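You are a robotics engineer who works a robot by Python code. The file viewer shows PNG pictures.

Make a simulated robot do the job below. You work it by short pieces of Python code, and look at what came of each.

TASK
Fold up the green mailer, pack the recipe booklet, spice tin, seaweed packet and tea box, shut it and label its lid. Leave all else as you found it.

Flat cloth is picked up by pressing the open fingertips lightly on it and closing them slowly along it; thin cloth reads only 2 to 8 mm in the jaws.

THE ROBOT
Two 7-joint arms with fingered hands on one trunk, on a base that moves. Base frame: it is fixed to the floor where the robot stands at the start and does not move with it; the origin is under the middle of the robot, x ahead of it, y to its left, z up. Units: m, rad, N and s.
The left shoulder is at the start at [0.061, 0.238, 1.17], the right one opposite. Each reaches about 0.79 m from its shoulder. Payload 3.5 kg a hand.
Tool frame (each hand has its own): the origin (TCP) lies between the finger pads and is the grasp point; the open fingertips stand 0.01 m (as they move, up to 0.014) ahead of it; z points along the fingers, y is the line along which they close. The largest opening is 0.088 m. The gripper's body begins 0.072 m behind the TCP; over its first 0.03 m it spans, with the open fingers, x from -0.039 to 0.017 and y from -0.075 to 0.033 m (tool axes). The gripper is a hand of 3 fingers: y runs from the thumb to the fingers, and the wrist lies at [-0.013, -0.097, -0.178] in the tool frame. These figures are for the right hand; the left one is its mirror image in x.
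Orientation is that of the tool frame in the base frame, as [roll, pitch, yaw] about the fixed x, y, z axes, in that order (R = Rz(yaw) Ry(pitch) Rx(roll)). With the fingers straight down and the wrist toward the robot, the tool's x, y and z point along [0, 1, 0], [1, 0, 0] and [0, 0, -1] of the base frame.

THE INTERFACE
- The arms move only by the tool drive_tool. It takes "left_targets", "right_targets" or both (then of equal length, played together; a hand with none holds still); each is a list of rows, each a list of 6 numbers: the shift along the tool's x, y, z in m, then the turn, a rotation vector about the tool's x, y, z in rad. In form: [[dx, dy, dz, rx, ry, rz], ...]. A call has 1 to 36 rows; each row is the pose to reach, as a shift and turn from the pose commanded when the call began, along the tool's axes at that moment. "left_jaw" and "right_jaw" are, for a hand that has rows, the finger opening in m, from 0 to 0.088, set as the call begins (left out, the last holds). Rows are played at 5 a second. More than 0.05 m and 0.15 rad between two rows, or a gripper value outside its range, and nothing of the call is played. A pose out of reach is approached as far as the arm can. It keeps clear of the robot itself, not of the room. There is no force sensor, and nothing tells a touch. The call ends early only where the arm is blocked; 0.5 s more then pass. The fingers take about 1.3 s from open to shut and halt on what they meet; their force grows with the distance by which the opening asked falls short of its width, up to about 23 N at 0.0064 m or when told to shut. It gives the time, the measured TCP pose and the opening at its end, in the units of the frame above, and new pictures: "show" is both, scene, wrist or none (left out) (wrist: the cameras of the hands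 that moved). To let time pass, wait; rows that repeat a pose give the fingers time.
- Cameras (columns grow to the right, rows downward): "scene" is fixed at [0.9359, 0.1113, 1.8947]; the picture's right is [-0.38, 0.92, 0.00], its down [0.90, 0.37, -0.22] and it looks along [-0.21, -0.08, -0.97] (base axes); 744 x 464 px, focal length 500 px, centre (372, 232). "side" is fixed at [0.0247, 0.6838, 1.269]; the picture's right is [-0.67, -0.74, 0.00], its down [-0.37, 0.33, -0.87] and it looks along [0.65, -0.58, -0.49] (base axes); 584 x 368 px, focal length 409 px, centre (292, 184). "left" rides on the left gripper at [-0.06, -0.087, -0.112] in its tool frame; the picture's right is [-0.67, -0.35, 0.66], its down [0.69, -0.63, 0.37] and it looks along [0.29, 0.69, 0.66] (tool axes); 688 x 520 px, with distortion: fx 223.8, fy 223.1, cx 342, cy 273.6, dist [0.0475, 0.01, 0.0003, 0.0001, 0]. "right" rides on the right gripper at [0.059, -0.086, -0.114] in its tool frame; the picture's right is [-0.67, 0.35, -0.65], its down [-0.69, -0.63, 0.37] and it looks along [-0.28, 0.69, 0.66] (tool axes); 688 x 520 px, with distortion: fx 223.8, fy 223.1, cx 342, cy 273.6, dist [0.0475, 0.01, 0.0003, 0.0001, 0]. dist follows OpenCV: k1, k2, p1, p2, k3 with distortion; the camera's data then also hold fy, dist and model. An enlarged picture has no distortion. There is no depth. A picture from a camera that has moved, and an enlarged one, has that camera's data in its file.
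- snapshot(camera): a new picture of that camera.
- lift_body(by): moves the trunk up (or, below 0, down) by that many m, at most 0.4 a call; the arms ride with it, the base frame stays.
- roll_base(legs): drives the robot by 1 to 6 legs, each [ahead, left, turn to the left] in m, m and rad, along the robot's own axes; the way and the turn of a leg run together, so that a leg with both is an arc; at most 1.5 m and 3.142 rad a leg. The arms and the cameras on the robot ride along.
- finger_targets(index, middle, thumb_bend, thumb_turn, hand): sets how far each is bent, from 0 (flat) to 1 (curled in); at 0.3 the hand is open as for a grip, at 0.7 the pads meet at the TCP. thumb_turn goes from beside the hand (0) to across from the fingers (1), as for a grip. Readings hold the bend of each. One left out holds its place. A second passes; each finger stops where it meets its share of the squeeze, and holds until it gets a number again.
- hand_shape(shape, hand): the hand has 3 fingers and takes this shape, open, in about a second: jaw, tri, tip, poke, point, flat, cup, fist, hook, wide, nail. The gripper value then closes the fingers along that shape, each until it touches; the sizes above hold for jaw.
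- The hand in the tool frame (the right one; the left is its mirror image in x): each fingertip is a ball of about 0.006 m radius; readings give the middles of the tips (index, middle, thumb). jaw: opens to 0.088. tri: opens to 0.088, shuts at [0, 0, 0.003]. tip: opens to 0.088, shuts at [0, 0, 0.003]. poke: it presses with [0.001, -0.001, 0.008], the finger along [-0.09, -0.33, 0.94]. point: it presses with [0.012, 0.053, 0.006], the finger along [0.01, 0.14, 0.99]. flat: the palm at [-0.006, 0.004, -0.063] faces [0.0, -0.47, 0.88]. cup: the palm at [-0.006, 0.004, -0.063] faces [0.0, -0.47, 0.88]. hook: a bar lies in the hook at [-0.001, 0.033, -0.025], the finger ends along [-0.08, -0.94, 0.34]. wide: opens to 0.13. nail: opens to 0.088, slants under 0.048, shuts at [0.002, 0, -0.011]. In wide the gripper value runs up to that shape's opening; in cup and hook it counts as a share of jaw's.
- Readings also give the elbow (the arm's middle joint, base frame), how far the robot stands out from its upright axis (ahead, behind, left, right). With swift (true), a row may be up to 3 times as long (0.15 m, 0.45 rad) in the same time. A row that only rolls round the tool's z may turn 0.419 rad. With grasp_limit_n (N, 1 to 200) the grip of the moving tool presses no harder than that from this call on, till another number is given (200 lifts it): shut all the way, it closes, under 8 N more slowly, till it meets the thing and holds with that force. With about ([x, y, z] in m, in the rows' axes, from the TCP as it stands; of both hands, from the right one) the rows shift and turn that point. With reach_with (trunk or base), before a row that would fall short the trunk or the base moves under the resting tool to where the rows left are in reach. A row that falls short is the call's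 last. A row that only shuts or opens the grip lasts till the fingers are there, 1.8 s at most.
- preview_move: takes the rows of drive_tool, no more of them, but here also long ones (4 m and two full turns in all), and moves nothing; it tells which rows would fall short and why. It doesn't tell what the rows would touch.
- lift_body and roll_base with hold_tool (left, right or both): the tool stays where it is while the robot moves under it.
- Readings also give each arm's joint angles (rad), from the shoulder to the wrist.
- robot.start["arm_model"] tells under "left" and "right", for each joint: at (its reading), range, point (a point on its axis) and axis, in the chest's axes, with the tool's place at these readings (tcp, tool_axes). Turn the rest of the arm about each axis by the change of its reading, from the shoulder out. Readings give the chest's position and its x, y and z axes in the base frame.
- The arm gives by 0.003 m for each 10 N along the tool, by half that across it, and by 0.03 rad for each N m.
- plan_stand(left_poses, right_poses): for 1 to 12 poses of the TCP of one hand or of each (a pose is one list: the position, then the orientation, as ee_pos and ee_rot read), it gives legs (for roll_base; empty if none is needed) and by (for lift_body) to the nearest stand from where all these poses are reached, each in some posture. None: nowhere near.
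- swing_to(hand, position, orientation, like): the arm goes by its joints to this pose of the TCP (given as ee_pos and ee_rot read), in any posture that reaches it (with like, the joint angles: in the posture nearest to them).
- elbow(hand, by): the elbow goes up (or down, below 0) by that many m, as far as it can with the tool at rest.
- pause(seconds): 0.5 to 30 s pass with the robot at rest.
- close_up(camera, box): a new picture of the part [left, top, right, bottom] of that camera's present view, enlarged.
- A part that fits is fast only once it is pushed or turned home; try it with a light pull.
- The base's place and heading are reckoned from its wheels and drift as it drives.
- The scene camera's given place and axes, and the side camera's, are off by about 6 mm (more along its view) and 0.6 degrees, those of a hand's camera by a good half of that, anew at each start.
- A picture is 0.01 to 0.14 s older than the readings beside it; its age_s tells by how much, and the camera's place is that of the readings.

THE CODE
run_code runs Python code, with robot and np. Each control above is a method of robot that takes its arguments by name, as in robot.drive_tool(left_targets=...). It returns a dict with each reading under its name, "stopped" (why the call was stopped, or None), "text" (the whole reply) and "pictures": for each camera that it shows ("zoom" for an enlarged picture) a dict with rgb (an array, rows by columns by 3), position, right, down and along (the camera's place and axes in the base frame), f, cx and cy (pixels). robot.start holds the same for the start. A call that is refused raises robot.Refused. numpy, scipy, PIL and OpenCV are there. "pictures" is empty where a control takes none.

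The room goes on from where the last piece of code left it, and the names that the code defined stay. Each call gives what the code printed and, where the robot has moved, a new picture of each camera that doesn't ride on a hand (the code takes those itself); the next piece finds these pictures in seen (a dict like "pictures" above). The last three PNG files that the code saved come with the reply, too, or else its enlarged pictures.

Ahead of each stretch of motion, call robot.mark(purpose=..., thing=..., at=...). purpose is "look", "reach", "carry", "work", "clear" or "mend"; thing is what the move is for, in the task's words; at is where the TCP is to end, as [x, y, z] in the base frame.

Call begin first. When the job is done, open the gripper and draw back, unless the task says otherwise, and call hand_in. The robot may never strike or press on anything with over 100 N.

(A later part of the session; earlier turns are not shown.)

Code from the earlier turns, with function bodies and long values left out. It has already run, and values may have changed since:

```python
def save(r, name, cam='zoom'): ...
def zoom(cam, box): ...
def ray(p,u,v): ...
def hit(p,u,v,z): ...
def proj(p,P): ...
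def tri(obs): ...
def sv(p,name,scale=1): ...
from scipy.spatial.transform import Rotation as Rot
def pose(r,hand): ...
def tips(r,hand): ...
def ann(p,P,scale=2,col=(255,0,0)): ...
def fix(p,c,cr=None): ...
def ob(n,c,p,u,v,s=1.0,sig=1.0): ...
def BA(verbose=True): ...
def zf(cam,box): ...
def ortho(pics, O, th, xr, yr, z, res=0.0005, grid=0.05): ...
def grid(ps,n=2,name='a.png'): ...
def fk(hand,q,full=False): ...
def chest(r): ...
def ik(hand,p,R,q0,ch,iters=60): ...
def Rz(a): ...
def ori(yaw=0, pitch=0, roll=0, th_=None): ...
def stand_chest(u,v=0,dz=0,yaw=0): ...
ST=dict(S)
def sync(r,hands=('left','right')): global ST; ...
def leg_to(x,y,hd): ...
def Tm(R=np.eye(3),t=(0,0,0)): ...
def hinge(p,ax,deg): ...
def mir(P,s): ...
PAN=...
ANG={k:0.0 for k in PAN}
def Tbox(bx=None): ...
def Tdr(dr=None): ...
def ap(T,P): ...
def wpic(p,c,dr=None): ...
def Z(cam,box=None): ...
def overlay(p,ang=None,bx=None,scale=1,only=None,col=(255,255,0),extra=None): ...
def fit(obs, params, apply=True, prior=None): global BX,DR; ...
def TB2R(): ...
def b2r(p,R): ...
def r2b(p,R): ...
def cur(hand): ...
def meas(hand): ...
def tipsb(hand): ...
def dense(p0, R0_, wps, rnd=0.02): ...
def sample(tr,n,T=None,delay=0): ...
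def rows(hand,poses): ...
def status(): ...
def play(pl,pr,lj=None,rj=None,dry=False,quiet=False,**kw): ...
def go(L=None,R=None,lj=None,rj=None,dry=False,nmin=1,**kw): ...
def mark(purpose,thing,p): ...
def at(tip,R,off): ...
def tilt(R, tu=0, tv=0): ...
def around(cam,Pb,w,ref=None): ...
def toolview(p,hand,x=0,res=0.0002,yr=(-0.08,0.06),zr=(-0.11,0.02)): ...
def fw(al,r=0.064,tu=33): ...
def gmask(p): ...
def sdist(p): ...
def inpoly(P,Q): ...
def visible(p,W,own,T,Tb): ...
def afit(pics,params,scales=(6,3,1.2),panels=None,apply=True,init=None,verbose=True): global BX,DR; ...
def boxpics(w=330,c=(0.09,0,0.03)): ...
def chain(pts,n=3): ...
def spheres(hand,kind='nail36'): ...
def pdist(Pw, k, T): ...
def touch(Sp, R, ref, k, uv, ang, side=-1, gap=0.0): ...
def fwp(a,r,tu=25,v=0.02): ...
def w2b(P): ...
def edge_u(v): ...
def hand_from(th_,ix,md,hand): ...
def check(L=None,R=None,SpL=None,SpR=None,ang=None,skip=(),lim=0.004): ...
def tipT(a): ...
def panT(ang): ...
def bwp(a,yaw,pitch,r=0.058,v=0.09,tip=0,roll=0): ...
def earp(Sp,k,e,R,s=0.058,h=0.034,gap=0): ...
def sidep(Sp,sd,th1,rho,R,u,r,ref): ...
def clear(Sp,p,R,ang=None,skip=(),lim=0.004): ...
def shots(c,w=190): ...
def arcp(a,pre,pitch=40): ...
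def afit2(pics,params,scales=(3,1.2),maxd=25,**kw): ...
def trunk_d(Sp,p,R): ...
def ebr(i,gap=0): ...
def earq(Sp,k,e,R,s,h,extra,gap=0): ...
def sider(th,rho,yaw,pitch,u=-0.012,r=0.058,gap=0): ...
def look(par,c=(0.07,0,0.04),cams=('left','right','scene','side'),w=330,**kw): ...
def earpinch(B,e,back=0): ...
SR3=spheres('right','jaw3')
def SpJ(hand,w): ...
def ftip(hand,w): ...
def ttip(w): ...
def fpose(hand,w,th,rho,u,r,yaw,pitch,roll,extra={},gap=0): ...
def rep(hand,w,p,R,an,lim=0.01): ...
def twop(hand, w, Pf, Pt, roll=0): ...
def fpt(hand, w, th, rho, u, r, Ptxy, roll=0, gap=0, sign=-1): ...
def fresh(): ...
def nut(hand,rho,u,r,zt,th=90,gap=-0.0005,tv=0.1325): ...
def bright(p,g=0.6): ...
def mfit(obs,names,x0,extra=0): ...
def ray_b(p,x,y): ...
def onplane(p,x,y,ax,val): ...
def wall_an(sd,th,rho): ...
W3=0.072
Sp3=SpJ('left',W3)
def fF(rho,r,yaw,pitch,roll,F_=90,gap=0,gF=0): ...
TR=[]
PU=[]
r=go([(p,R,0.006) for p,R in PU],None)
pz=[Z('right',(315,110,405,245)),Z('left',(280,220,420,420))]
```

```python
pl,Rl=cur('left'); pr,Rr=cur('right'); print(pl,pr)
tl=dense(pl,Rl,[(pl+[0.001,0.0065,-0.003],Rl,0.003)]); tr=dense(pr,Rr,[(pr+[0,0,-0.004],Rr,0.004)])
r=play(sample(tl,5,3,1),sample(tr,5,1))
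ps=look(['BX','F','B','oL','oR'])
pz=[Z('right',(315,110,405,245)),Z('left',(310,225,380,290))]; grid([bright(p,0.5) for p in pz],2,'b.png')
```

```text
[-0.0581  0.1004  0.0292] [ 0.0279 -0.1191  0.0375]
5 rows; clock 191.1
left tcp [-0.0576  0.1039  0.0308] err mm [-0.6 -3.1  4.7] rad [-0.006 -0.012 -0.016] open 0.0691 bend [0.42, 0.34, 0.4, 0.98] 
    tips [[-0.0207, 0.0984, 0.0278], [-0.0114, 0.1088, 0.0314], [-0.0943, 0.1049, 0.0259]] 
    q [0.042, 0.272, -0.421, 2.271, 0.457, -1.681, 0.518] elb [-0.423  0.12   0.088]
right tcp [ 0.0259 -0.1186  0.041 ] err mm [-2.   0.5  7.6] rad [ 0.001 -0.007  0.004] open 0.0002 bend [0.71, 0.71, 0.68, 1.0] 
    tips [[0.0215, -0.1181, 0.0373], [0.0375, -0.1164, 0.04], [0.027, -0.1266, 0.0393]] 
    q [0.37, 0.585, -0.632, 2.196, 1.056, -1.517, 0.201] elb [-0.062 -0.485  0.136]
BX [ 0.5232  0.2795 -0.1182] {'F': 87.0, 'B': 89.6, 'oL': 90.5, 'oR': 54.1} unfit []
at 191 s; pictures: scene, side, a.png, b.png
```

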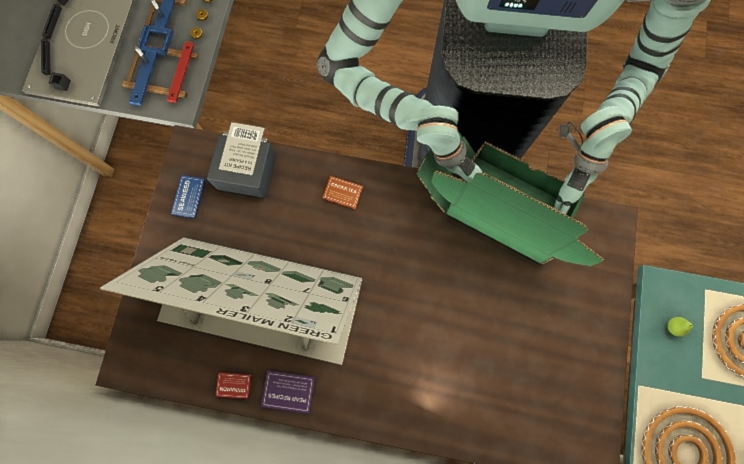

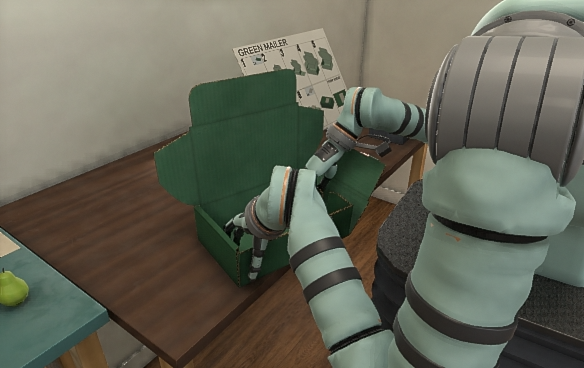

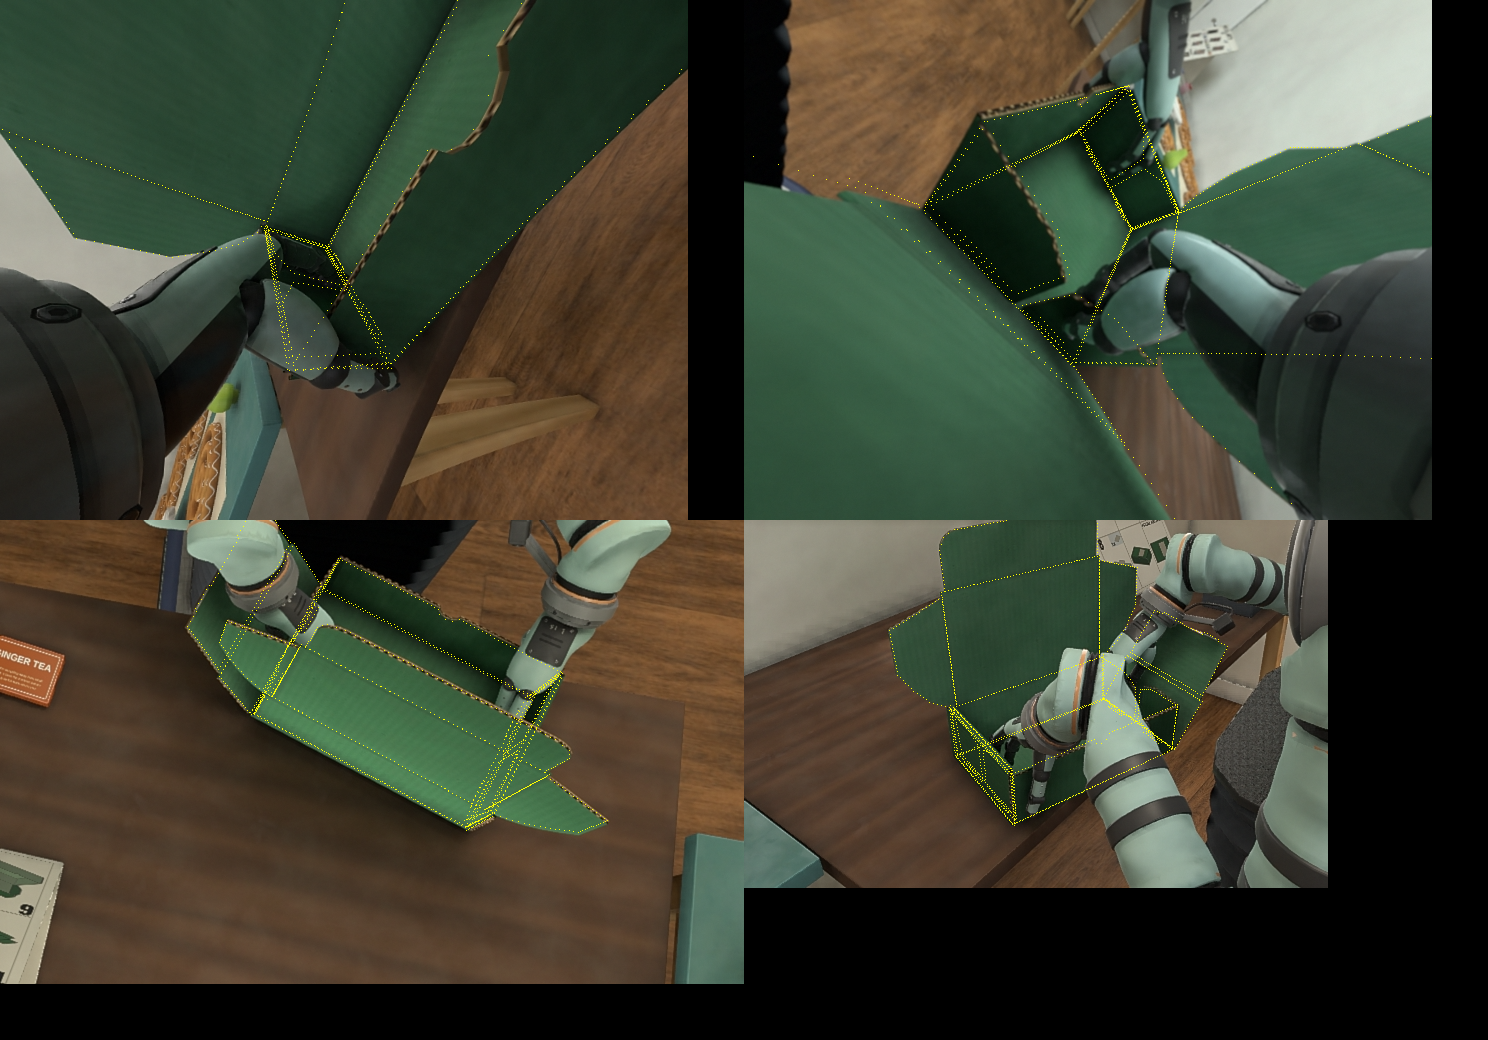

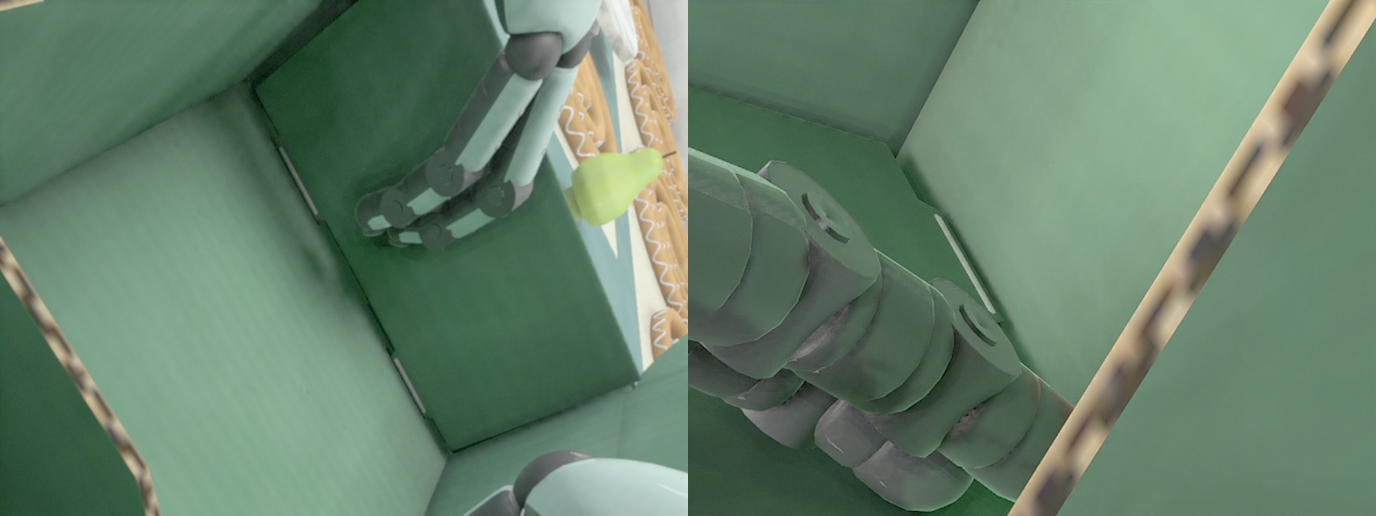

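```python
pz=[Z('right',(345,180,405,240)),Z('left',(318,240,360,282))]
grid([bright(p,0.45) for p in pz],2,'b.png'); print([p['rgb'].shape for p in pz])
ANG.update(wall_an('L',90,180))
grid([overlay({**p,'rgb':bright(p,0.45)},only=['base','iL']) for p in pz],2,'a.png')
```

```text
[(516, 688, 3), (516, 688, 3)]
at 191 s; pictures: b.png, a.png
```

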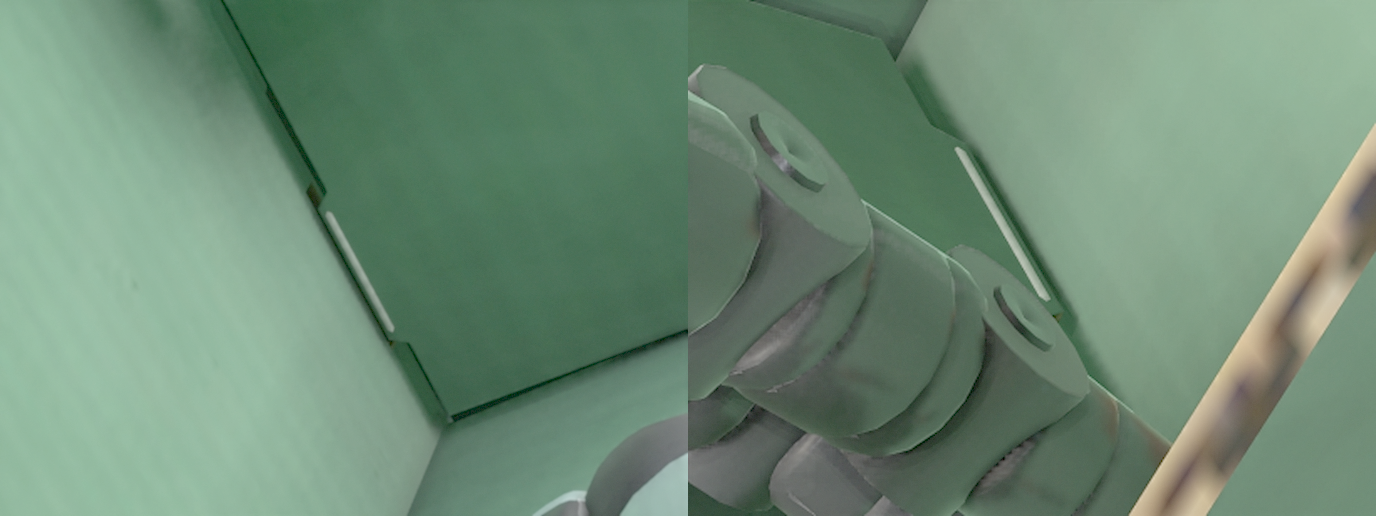

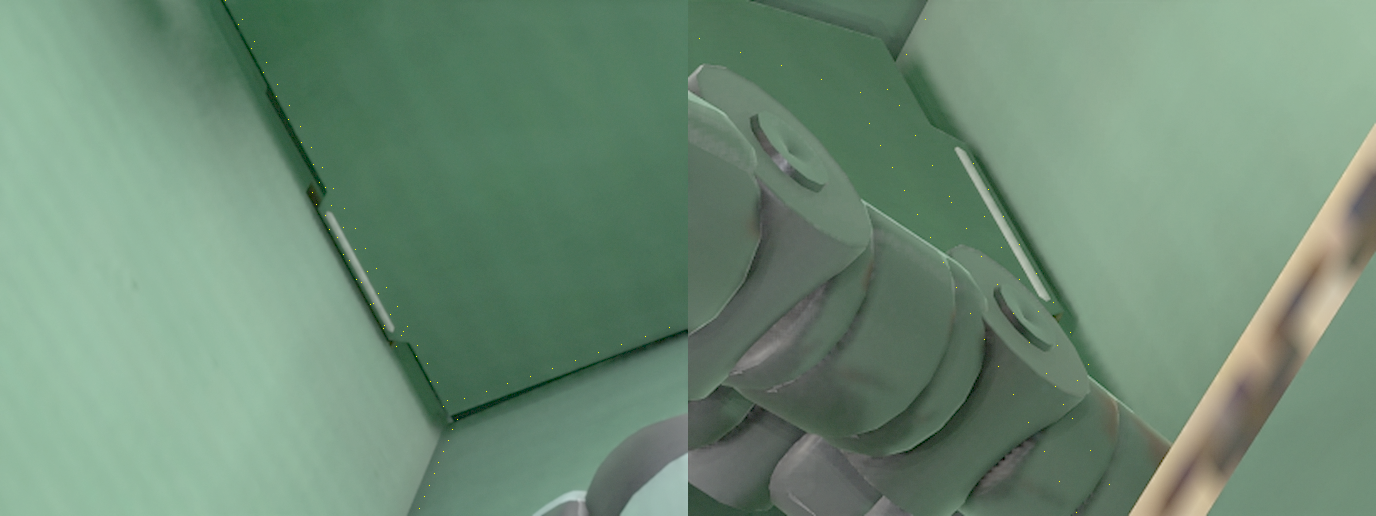

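```python
pl,Rl=cur('left')
tl=dense(pl,Rl,[(pl+[0.0005,0.0,-0.0065],Rl,0.003)])
r=play(sample(tl,4,3),None)
print([l for l in r['text'].split('\n') if not l.startswith(('left_','right_'))])
pz=[Z('right',(345,180,405,240)),Z('left',(318,240,360,282))]
grid([bright(p,0.45) for p in pz],2,'b.png')
```

```text
4 rows; clock 192.0
left tcp [-0.0592  0.1038  0.026 ] err mm [-1.5 -3.3  6.4] rad [-0.009 -0.008 -0.015] open 0.0705 bend [0.41, 0.34, 0.39, 0.99] 
    tips [[-0.0214, 0.0985, 0.0225], [-0.0129, 0.109, 0.0264], [-0.0991, 0.1073, 0.0221]] 
    q [0.04, 0.276, -0.422, 2.262, 0.452, -1.667, 0.517] elb [-0.426  0.115  0.09 ]
right tcp [ 0.0258 -0.118   0.041 ] err mm [-2.1  0.5  7.6] rad [ 0.003 -0.007  0.004] open 0.0002 bend [0.71, 0.71, 0.68, 1.0] 
    tips [[0.0214, -0.1176, 0.0373], [0.0374, -0.1157, 0.04], [0.0269, -0.126, 0.0393]] 
    q [0.37, 0.585, -0.632, 2.196, 1.056, -1.517, 0.199] elb [-0.06  -0.485  0.136]
['clock: 192.0', "left joints allow a turn about the tool's z of: [5.411, -0.698]", 'trunk travel left (down, up): [-0.245, 0.21]', 'robot x, y, heading: [0.151, 0.1331, 0.298]', 'stands out: [0.441, 0.264, 0.376, 0.459]', 'chest position: [0.1552, 0.1325, 1.1694]', 'chest axes: [[0.9496, 0.2916, -0.1154], [-0.2934, 0.956, 0.0009], [0.1105, 0.033, 0.9933]]']
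at 192 s; pictures: scene, side, b.png
```

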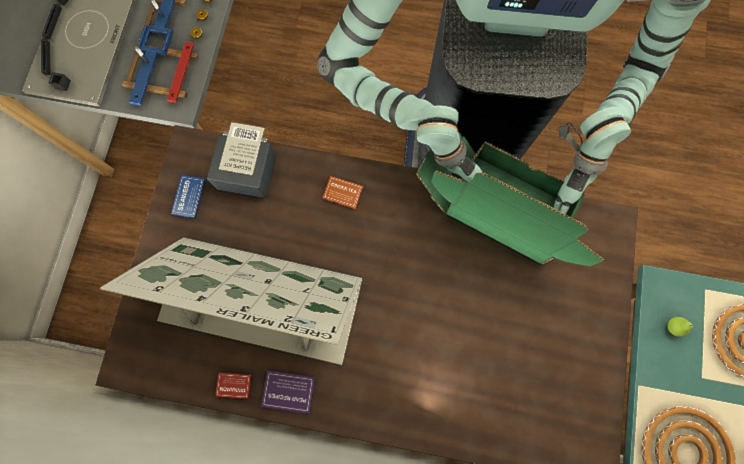

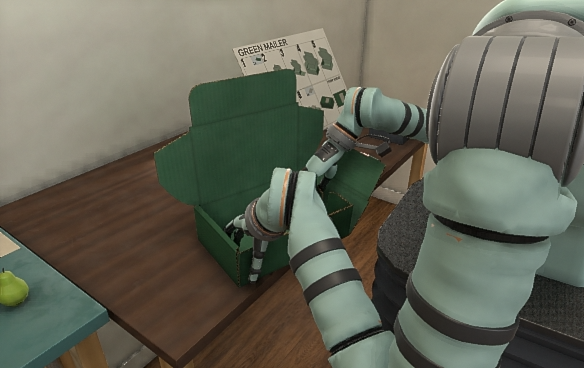

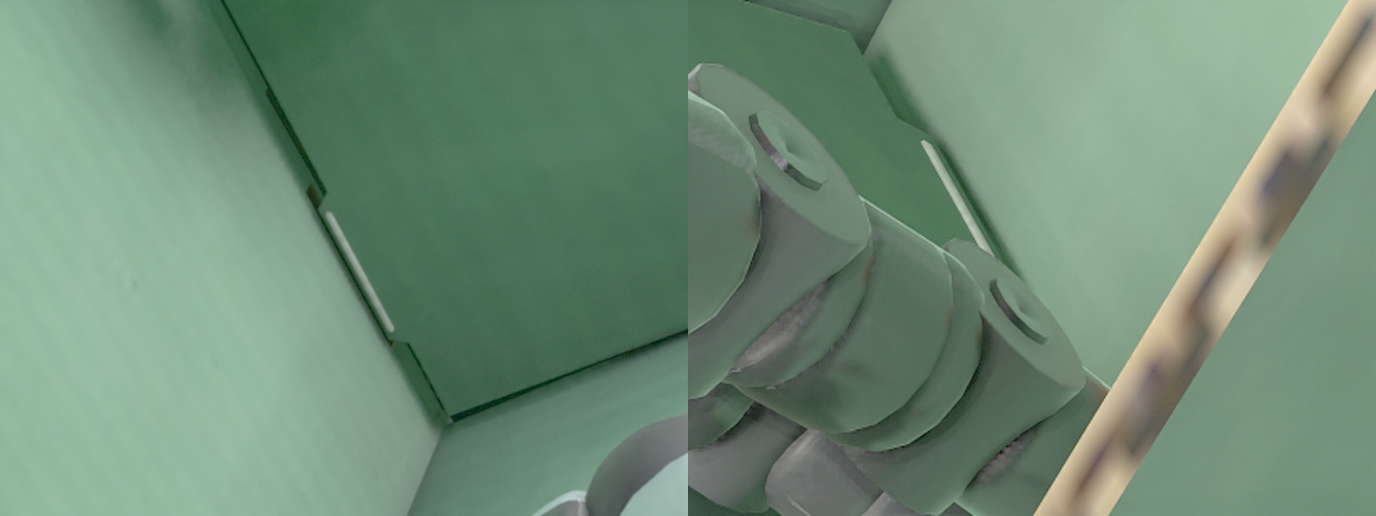

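```python
pl,Rl=cur('left'); pr,Rr=cur('right')
mark('reach','mailer left wall',np.array([-0.01,0.12,0.03]))
tl=dense(pl,Rl,[(pl+[-0.002,-0.007,0.012],Rl,0.008),(pl+[-0.004,-0.014,0.024],Rl,0.012)]); tr=dense(pr,Rr,[(pr+[0,0,0.003],Rr,0.004)])
r=play(sample(tl,3),sample(tr,3))
ps=look(['BX','F','B','oL','oR'])
pz=[Z('right',(345,180,405,240)),Z('left',(310,230,370,290))]
grid([bright(p,0.45) for p in pz],2,'b.png')
```

```text
3 rows; clock 193.1
left tcp [-0.0615  0.0929  0.0451] err mm [ 0.1 -0.2  1.5] rad [-0.005 -0.002 -0.004] open 0.0745 bend [0.37, 0.37, 0.36, 0.98] 
    tips [[-0.0187, 0.0882, 0.0418], [-0.0197, 0.1012, 0.0457], [-0.1049, 0.0949, 0.0404]] 
    q [0.045, 0.213, -0.429, 2.321, 0.459, -1.794, 0.539] elb [-0.418  0.098  0.085]
right tcp [ 0.0263 -0.1179  0.0414] err mm [-1.6  0.6  5. ] rad [-0.001 -0.003  0.004] open 0.0002 bend [0.71, 0.71, 0.68, 1.0] 
    tips [[0.0219, -0.1174, 0.0377], [0.0379, -0.1156, 0.0404], [0.0274, -0.1259, 0.0397]] 
    q [0.37, 0.59, -0.632, 2.201, 1.063, -1.522, 0.204] elb [-0.058 -0.482  0.134]
BX [ 0.5233  0.2807 -0.1189] {'F': 84.9, 'B': 89.6, 'oL': 91.2, 'oR': 53.9} unfit []
at 193 s; pictures: scene, side, a.png, b.png
```

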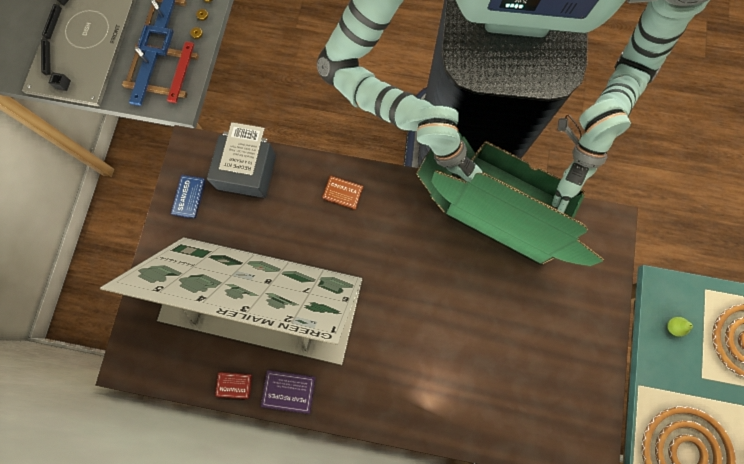

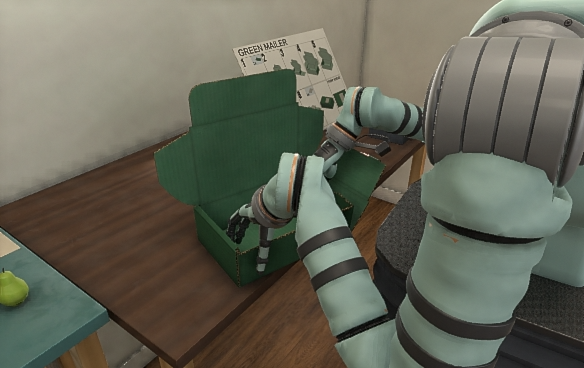

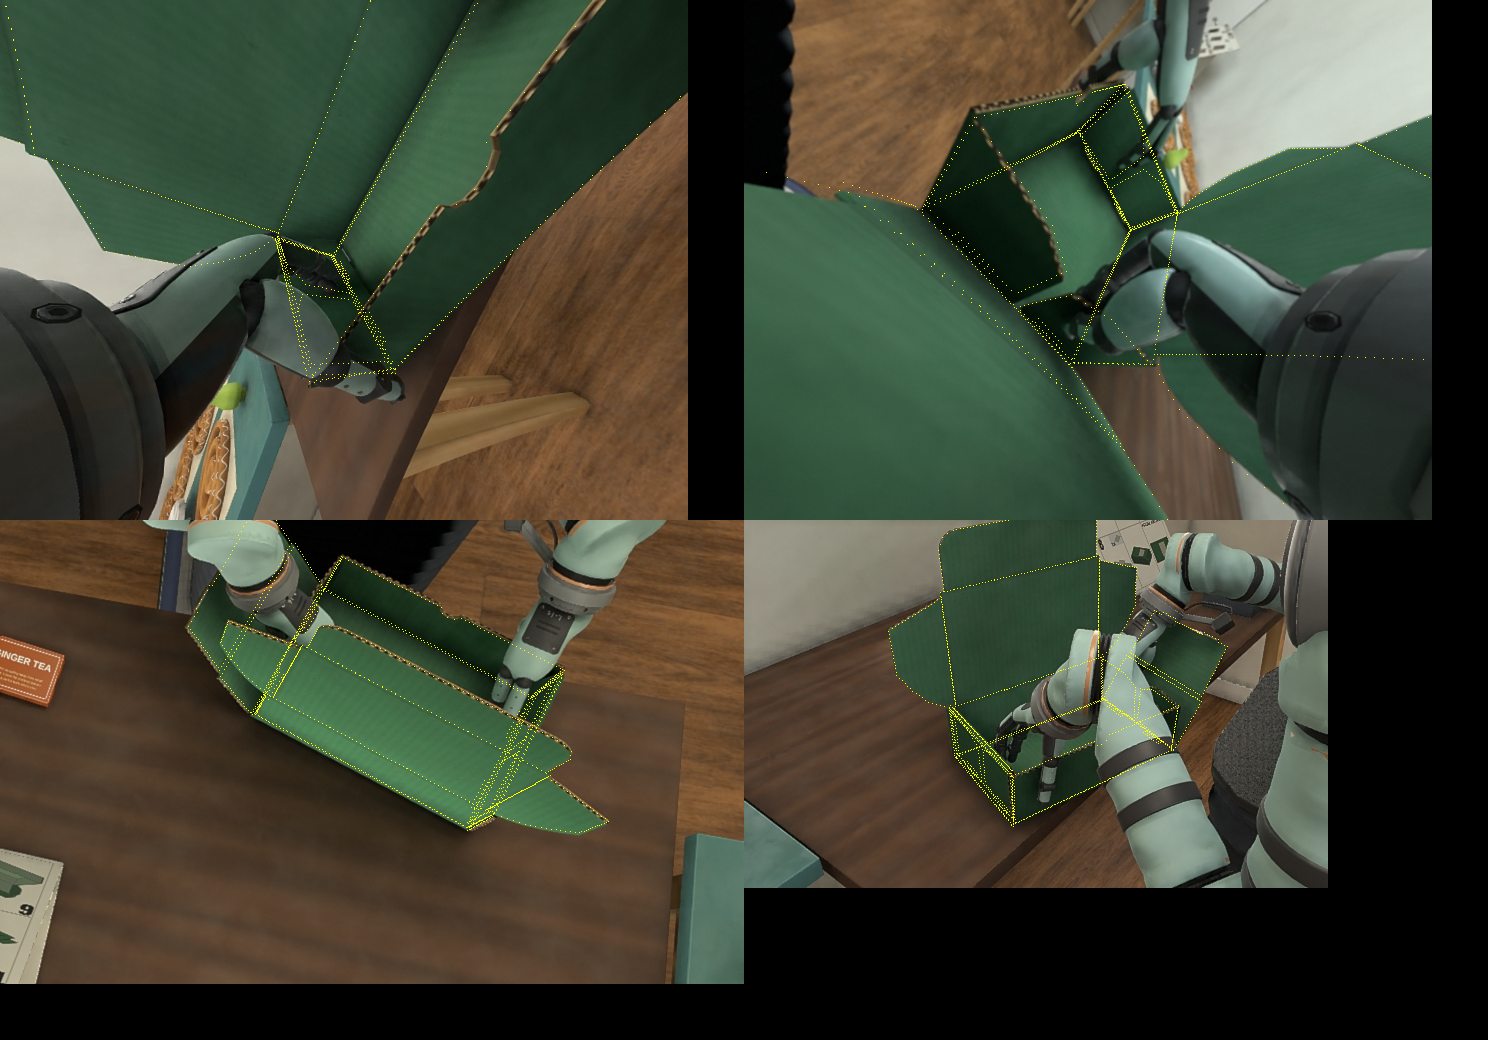

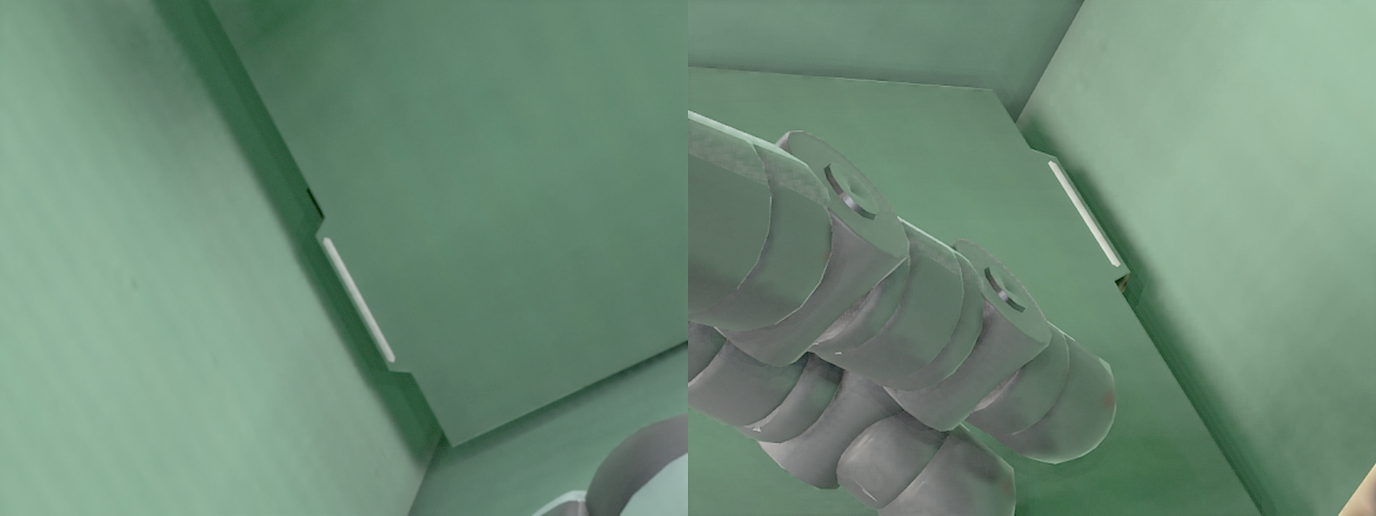

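```python
BX=np.array([0.5233,0.280,-0.1185])
MID=np.array([0.0085,0.0425,0.003]); THB=np.array([0.0,-0.0425,0.002])
def mt(Pm,elev,vt,lean=12,hand='left'):
    # middle fingertip at Pm, thumb toward -u, raised by elev, at v=vt; finger links lean away from the wall
    s=1 if hand=='left' else -1; M=MID*[s,1,1]; D=np.linalg.norm(M-THB); dv=vt-Pm[1]; h=np.sqrt(D*D-dv*dv)
    d=np.array([-h*np.cos(np.radians(elev)),dv,h*np.sin(np.radians(elev))])/D; dl=(THB-M)/D
    R=ori(0,-elev); a=np.cross(R@dl,d); R=Rot.from_rotvec(a/np.linalg.norm(a)*np.arcsin(np.linalg.norm(a))).as_matrix()@R
    f=lambda x:(Rot.from_rotvec(d*x).as_matrix()@R)[1,2]-s*np.sin(np.radians(lean))
    from scipy.optimize import brentq
    R=Rot.from_rotvec(d*brentq(f,-0.8,0.8)).as_matrix()@R
    return np.array(Pm)-R@M,R
AN={**wall_an('L',90,180),'F':89,'eFL':90,'eBL':90}
UM=-0.0065; VM=0.111
K=[((UM,0.102,0.052),-4,0.101),((UM,VM,0.052),0,0.110),((UM,VM,0.052),12,0.113),((UM,VM,0.052),24,0.117),((UM,VM,0.051),34,0.1195),((UM,VM,0.046),41,0.1205),((UM,VM,0.030),41,0.1205)]
PK=[]
for Pm,el,vt in K:
    p,R=mt(Pm,el,vt); PK.append((p,R)); print(el,(p+R@THB).round(4),clear(Sp3,p,R,AN,skip=('eFL','eBL'),lim=0.006),trunk_d(Sp3,p,R))
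check([(p,R,0.02) for p,R in PK],None,Sp3,SR3,skip=tuple(k for k in PAN if k not in('lid','fL','tuck','B')),lim=0.02)
go([(p,R,0.02) for p,R in PK],None,dry=True)
q=ST['left_joint angles']; chb=r2b(*chest(ST))
for p,R in PK:
    q,e,P=ik('left',p,R,q,chb); print(np.round(q,2),round(e,4))
```

```text
-4 [-0.0917  0.101   0.046 ] {'F': (-0.5, 5)} (0.084, 38)
0 [-0.0919  0.11    0.052 ] {'F': (-1.3, 5), 'oL': (4.7, 29), 'sL': (2.9, 25), 'iL': (-1.8, 29)} (0.095, 38)
12 [-0.09    0.113   0.0698] {'F': (-0.2, 8), 'oL': (4.7, 29), 'sL': (3.0, 24), 'iL': (-1.8, 29)} (0.116, 38)
24 [-0.0844  0.117   0.0867] {'oL': (4.7, 29), 'sL': (3.1, 24), 'iL': (-1.8, 29)} (0.143, 38)
34 [-0.077   0.1195  0.0985] {'oL': (4.7, 29), 'sL': (3.8, 24), 'iL': (-1.8, 29)} (0.168, 38)
41 [-0.0706  0.1205  0.1017] {'oL': (4.7, 29), 'sL': (5.3, 23), 'iL': (-1.8, 29)} (0.186, 38)
41 [-0.0706  0.1205  0.0857] {'oL': (4.7, 29), 'sL': (4.3, 9), 'iL': (-1.8, 29)} (0.186, 38)
rows 16 hand-hand min 0.152
16 rows every row is in reach
left fingertips at the last pose, as now bent (base frame): [[0.518, 0.383, 0.813], [0.523, 0.395, 0.814], [0.46, 0.412, 0.869]]
[ 0.09  0.24 -0.38  2.29  0.57 -1.75  0.49] 0.0
[ 0.13  0.21 -0.33  2.27  0.67 -1.89  0.51] 0.0
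[ 0.26  0.07 -0.24  2.18  0.91 -2.34  0.6 ] 0.0001
[ 0.39 -0.19 -0.05  2.04  1.05 -2.81  0.66] 0.0002
[ 0.51 -0.38  0.15  1.88  0.78 -2.83  0.43] 0.0142
[ 0.6  -0.38  0.23  1.73  0.71 -2.83  0.41] 0.0286
[ 0.57 -0.38  0.21  1.72  0.73 -2.83  0.43] 0.0161
at 193 s; pictures: scene, side
```

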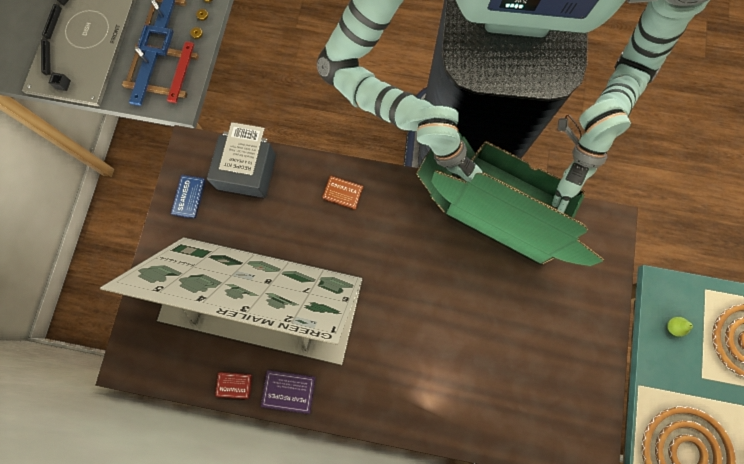

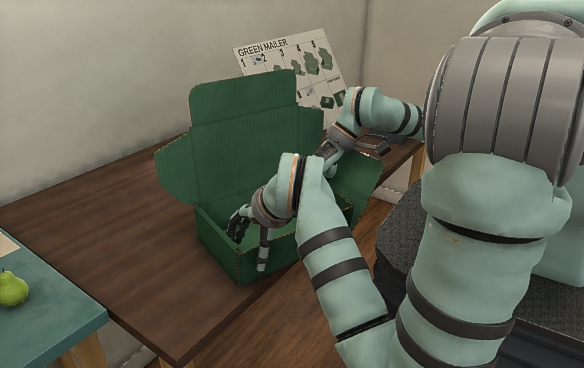

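```python
K=[((UM,0.103,0.054),-2,0.102),((UM,VM,0.056),2,0.110),((UM,VM,0.056),12,0.113),((UM,VM,0.056),23,0.117),((UM,VM,0.055),32,0.120),((UM+0.0055,VM,0.041),33,0.120)]
PK=[mt(*k) for k in K]
for p,R in PK: print((p+R@THB).round(4))
pr,Rr=cur('right')
tl=dense(*cur('left'),[PK[0]+(0.008,0.003),PK[1]+(0.005,0.002)]+[(p,R,0.025,0.005) for p,R in PK[2:-1]]+[PK[-1]+(0.007,)]); tr=dense(pr,Rr,[(pr+[0,0,-0.003],Rr,0.004)])
n=int(np.ceil(tl[0][-1]))
mark('work','mailer left inner wall',PK[-1][0])
r=play(sample(tl,n),sample(tr,n,2))
ps=look(['BX','F','B','oL','oR'])
pz=[Z('right',(345,180,405,240)),Z('right',(340,55,430,145))]
grid([bright(p,0.45) for p in pz],2,'b.png')
```

```text
[-0.0919  0.102   0.051 ]
[-0.0919  0.11    0.059 ]
[-0.09    0.113   0.0738]
[-0.0849  0.117   0.0893]
[-0.0785  0.12    0.1   ]
[-0.0722  0.12    0.0873]
18 rows; clock 197.2
left tcp [-0.0367  0.1083  0.0694] err mm [-0.2 -2.6  3.5] rad [-0.011 -0.009 -0.009] open 0.0707 bend [0.37, 0.42, 0.36, 0.99] 
    tips [[-0.005, 0.0953, 0.0431], [-0.0065, 0.1096, 0.0489], [-0.0726, 0.1185, 0.0887]] 
    q [0.663, 0.469, -0.522, 1.911, 1.738, -2.592, 1.229] elb [-0.267  0.216  0.16 ]
right tcp [ 0.0267 -0.1176  0.0417] err mm [-1.2  1.4  8.3] rad [ 0.001 -0.004  0.004] open 0.0002 bend [0.71, 0.71, 0.68, 1.0] 
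    tips [[0.0223, -0.1171, 0.038], [0.0383, -0.1153, 0.0407], [0.0278, -0.1256, 0.04]] 
    q [0.372, 0.586, -0.632, 2.199, 1.058, -1.52, 0.204] elb [-0.057 -0.483  0.135]
BX [ 0.5271  0.2808 -0.1438] {'F': 85.4, 'B': 89.8, 'oL': 90.6, 'oR': 53.6} unfit []
at 197 s; pictures: scene, side, a.png, b.png
```

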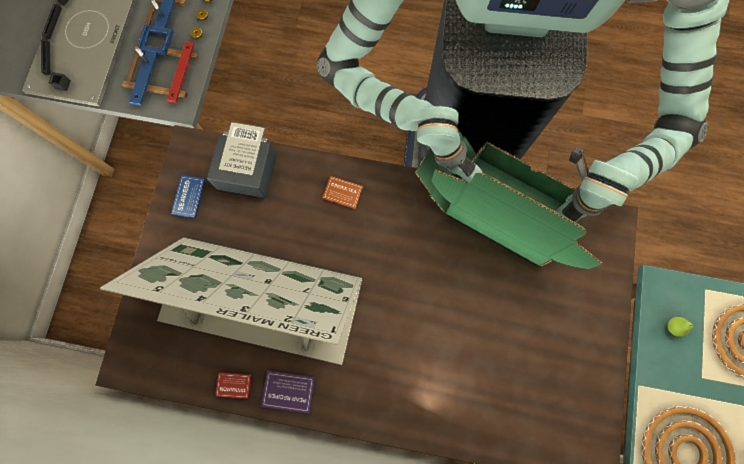

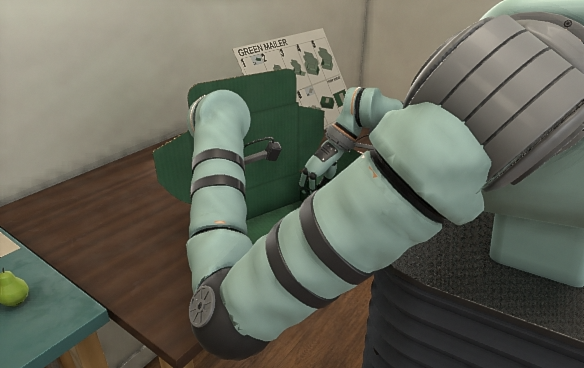

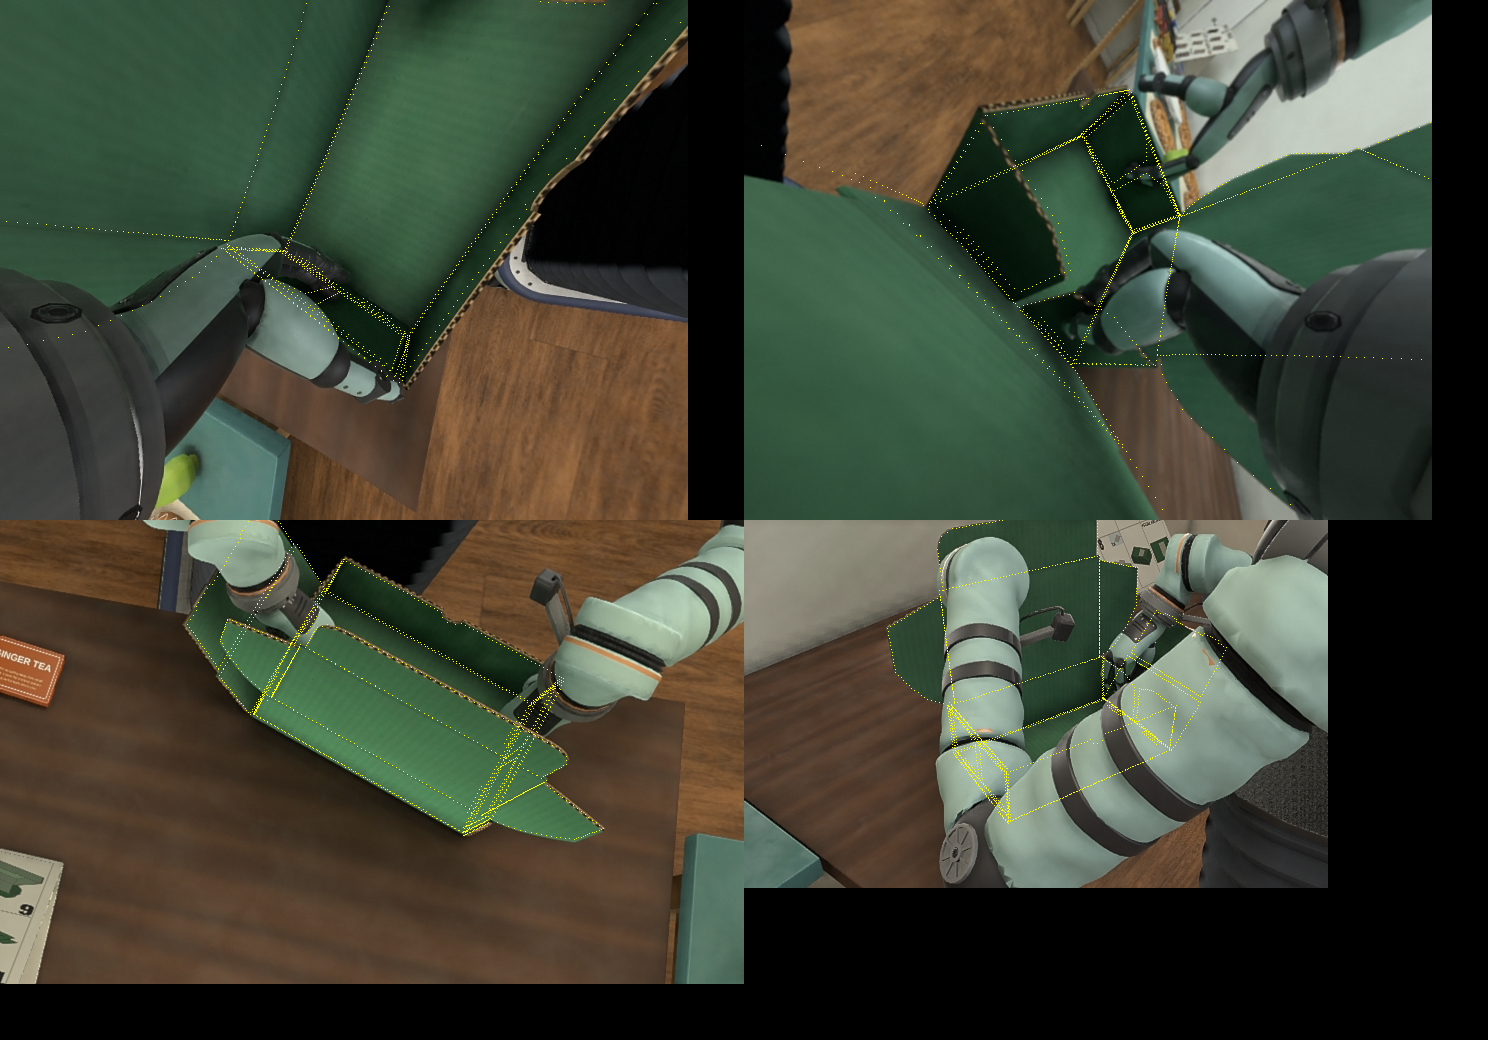

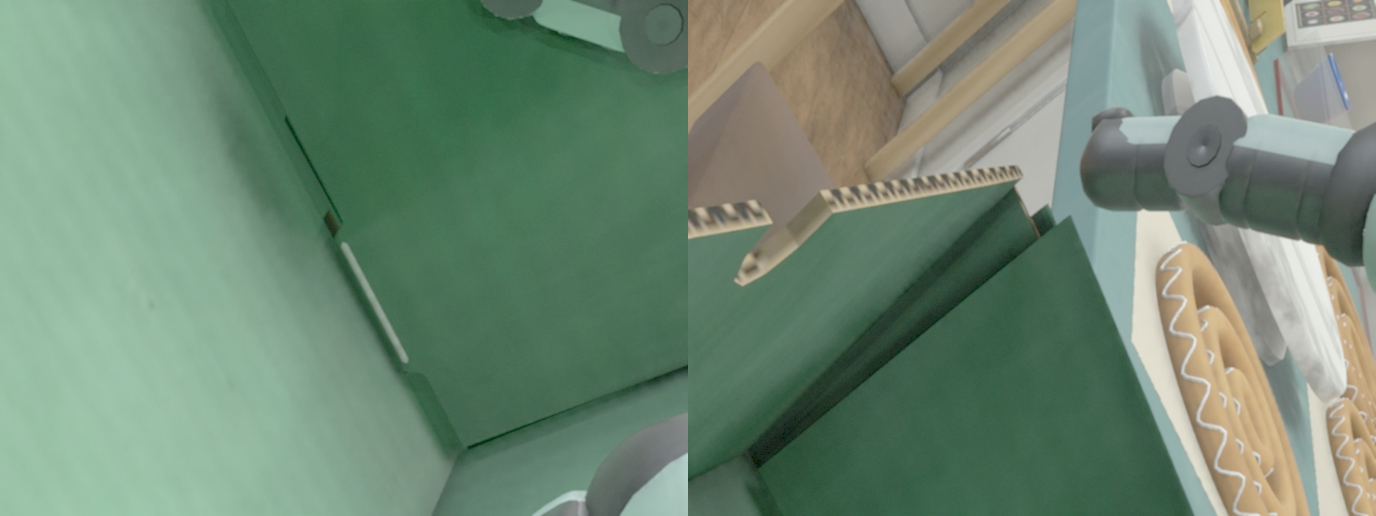

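```python
mark('work','mailer left inner wall',cur('left')[0]+[0,0,-0.008])
r=robot.finger_targets(thumb_bend=0.46,hand='left'); sync(r,()); status()
pl,Rl=cur('left')
tl=dense(pl,Rl,[(pl+[0.0005,0.0005,-0.009],Rl,0.003)])
r=play(sample(tl,4),None)
print([l for l in r['text'].split('\n') if not l.startswith(('left_','right_'))])
pz=[Z('right',(345,180,405,240)),Z('right',(340,55,430,145))]
grid([bright(p,0.45) for p in pz],2,'b.png')
```

```text
left tcp [-0.0418  0.1057  0.0676] err mm [ 1.2 -2.9  1.7] rad [-0.012 -0.009 -0.008] open 0.0602 bend [0.37, 0.39, 0.44, 0.98] 
    tips [[-0.0098, 0.0935, 0.0413], [-0.0082, 0.1075, 0.0435], [-0.0703, 0.1114, 0.0827]] 
    q [0.661, 0.466, -0.52, 1.908, 1.735, -2.592, 1.225] elb [-0.276  0.208  0.16 ]
right tcp [ 0.0261 -0.1181  0.0417] err mm [-1.1  1.4  8.3] rad [ 0.002 -0.004  0.004] open 0.0002 bend [0.71, 0.71, 0.68, 1.0] 
    tips [[0.0217, -0.1178, 0.038], [0.0376, -0.1155, 0.0407], [0.0274, -0.1261, 0.04]] 
    q [0.372, 0.586, -0.632, 2.199, 1.058, -1.52, 0.204] elb [-0.048 -0.486  0.135]
4 rows; clock 199.4
left tcp [-0.0429  0.106   0.0604] err mm [-0.4 -3.1  3.5] rad [-0.006 -0.007 -0.002] open 0.0586 bend [0.37, 0.37, 0.49, 0.97] 
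    tips [[-0.0108, 0.0942, 0.034], [-0.0077, 0.1078, 0.0358], [-0.0711, 0.1098, 0.0767]] 
    q [0.693, 0.534, -0.602, 1.895, 1.677, -2.435, 1.169] elb [-0.275  0.223  0.177]
right tcp [ 0.0259 -0.1181  0.0417] err mm [-1.3  1.5  8.3] rad [ 0.002 -0.004  0.004] open 0.0002 bend [0.71, 0.71, 0.68, 1.0] 
    tips [[0.0216, -0.1177, 0.038], [0.0375, -0.1155, 0.0407], [0.0273, -0.126, 0.04]] 
    q [0.372, 0.586, -0.632, 2.197, 1.058, -1.518, 0.202] elb [-0.048 -0.486  0.135]
['clock: 199.4', "left joints allow a turn about the tool's z of: [1.745, -2.094]", 'trunk travel left (down, up): [-0.245, 0.21]', 'robot x, y, heading: [0.1511, 0.1331, 0.298]', 'stands out: [0.47, 0.264, 0.426, 0.458]', 'chest position: [0.1569, 0.1335, 1.1682]', 'chest axes: [[0.9494, 0.2914, -0.1173], [-0.2934, 0.956, 0.0004], [0.1123, 0.034, 0.9931]]']
at 199 s; pictures: scene, side, b.png
```

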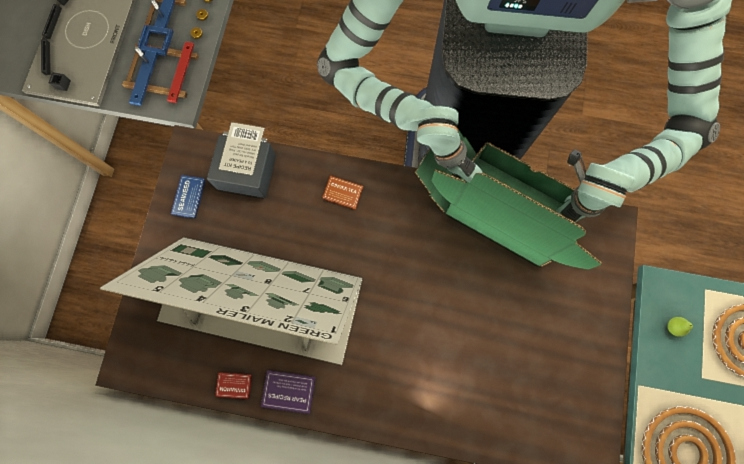

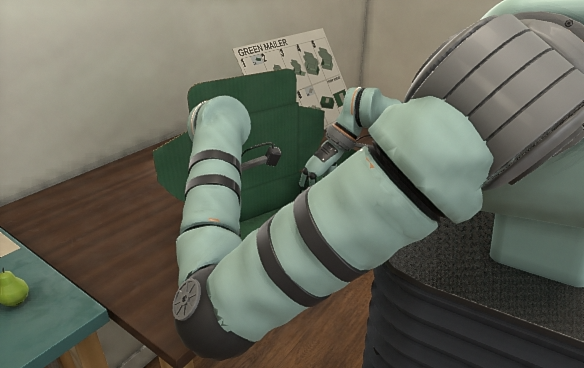

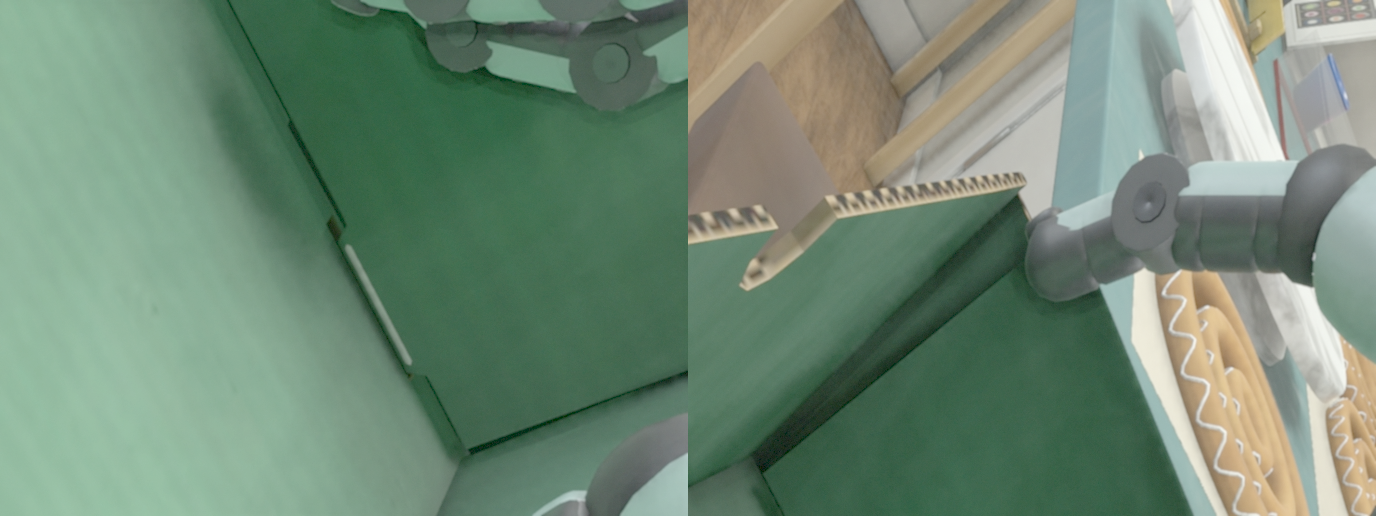

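```python
ft_=np.array(ST['left_fingertips']); print(ft_)
pl,Rl=cur('left'); pm,Rm=meas('left')
Mt=ft_[1]; Tt=ft_[2]+[0,-0.003,0]
Pm=pl+Rl@Mt; Pt=pl+Rl@Tt; print('cmd tips',Pm,Pt,'meas',pm+Rm@Mt,pm+Rm@Tt)
def swing(Pm,Pt,R,vt,zt,Mt):
    D=np.linalg.norm(Pt-Pm); du=-np.sqrt(D*D-(vt-Pm[1])**2-(zt-Pm[2])**2); d=np.array([du,vt-Pm[1],zt-Pm[2]])/D; d0=(Pt-Pm)/D
    a=np.cross(d0,d); R2=Rot.from_rotvec(a/np.linalg.norm(a)*np.arcsin(np.linalg.norm(a))).as_matrix()@R; print('thumb',(Pm+d*D).round(4))
    return Pm-R2@Mt,R2
Pm2=Pm+[0,-0.0007,0.003]; Pt2=Pt+[0,-0.0007,0.003]
a1=swing(Pm2,Pt2,Rl,0.113,0.0885,Mt); a2=swing(Pm2,Pt2,Rl,0.123,0.0885,Mt)
go([a1+(0.015,0.003),a2+(0.01,)],None,dry=True)
```

```text
[[-0.0047  0.0428  0.0039]
 [ 0.0093  0.0418  0.0034]
 [-0.0027 -0.0326  0.0012]]
cmd tips [-0.0075  0.1111  0.0321] [-0.073   0.1133  0.075 ] meas [-0.0077  0.1078  0.0358] [-0.0735  0.1104  0.0783]
thumb [-0.0648  0.113   0.0885]
thumb [-0.0634  0.123   0.0885]
9 rows every row is in reach
left fingertips at the last pose, as now bent (base frame): [[0.522, 0.383, 0.819], [0.53, 0.396, 0.819], [0.477, 0.414, 0.869]]
at 199 s; pictures: scene, side
```

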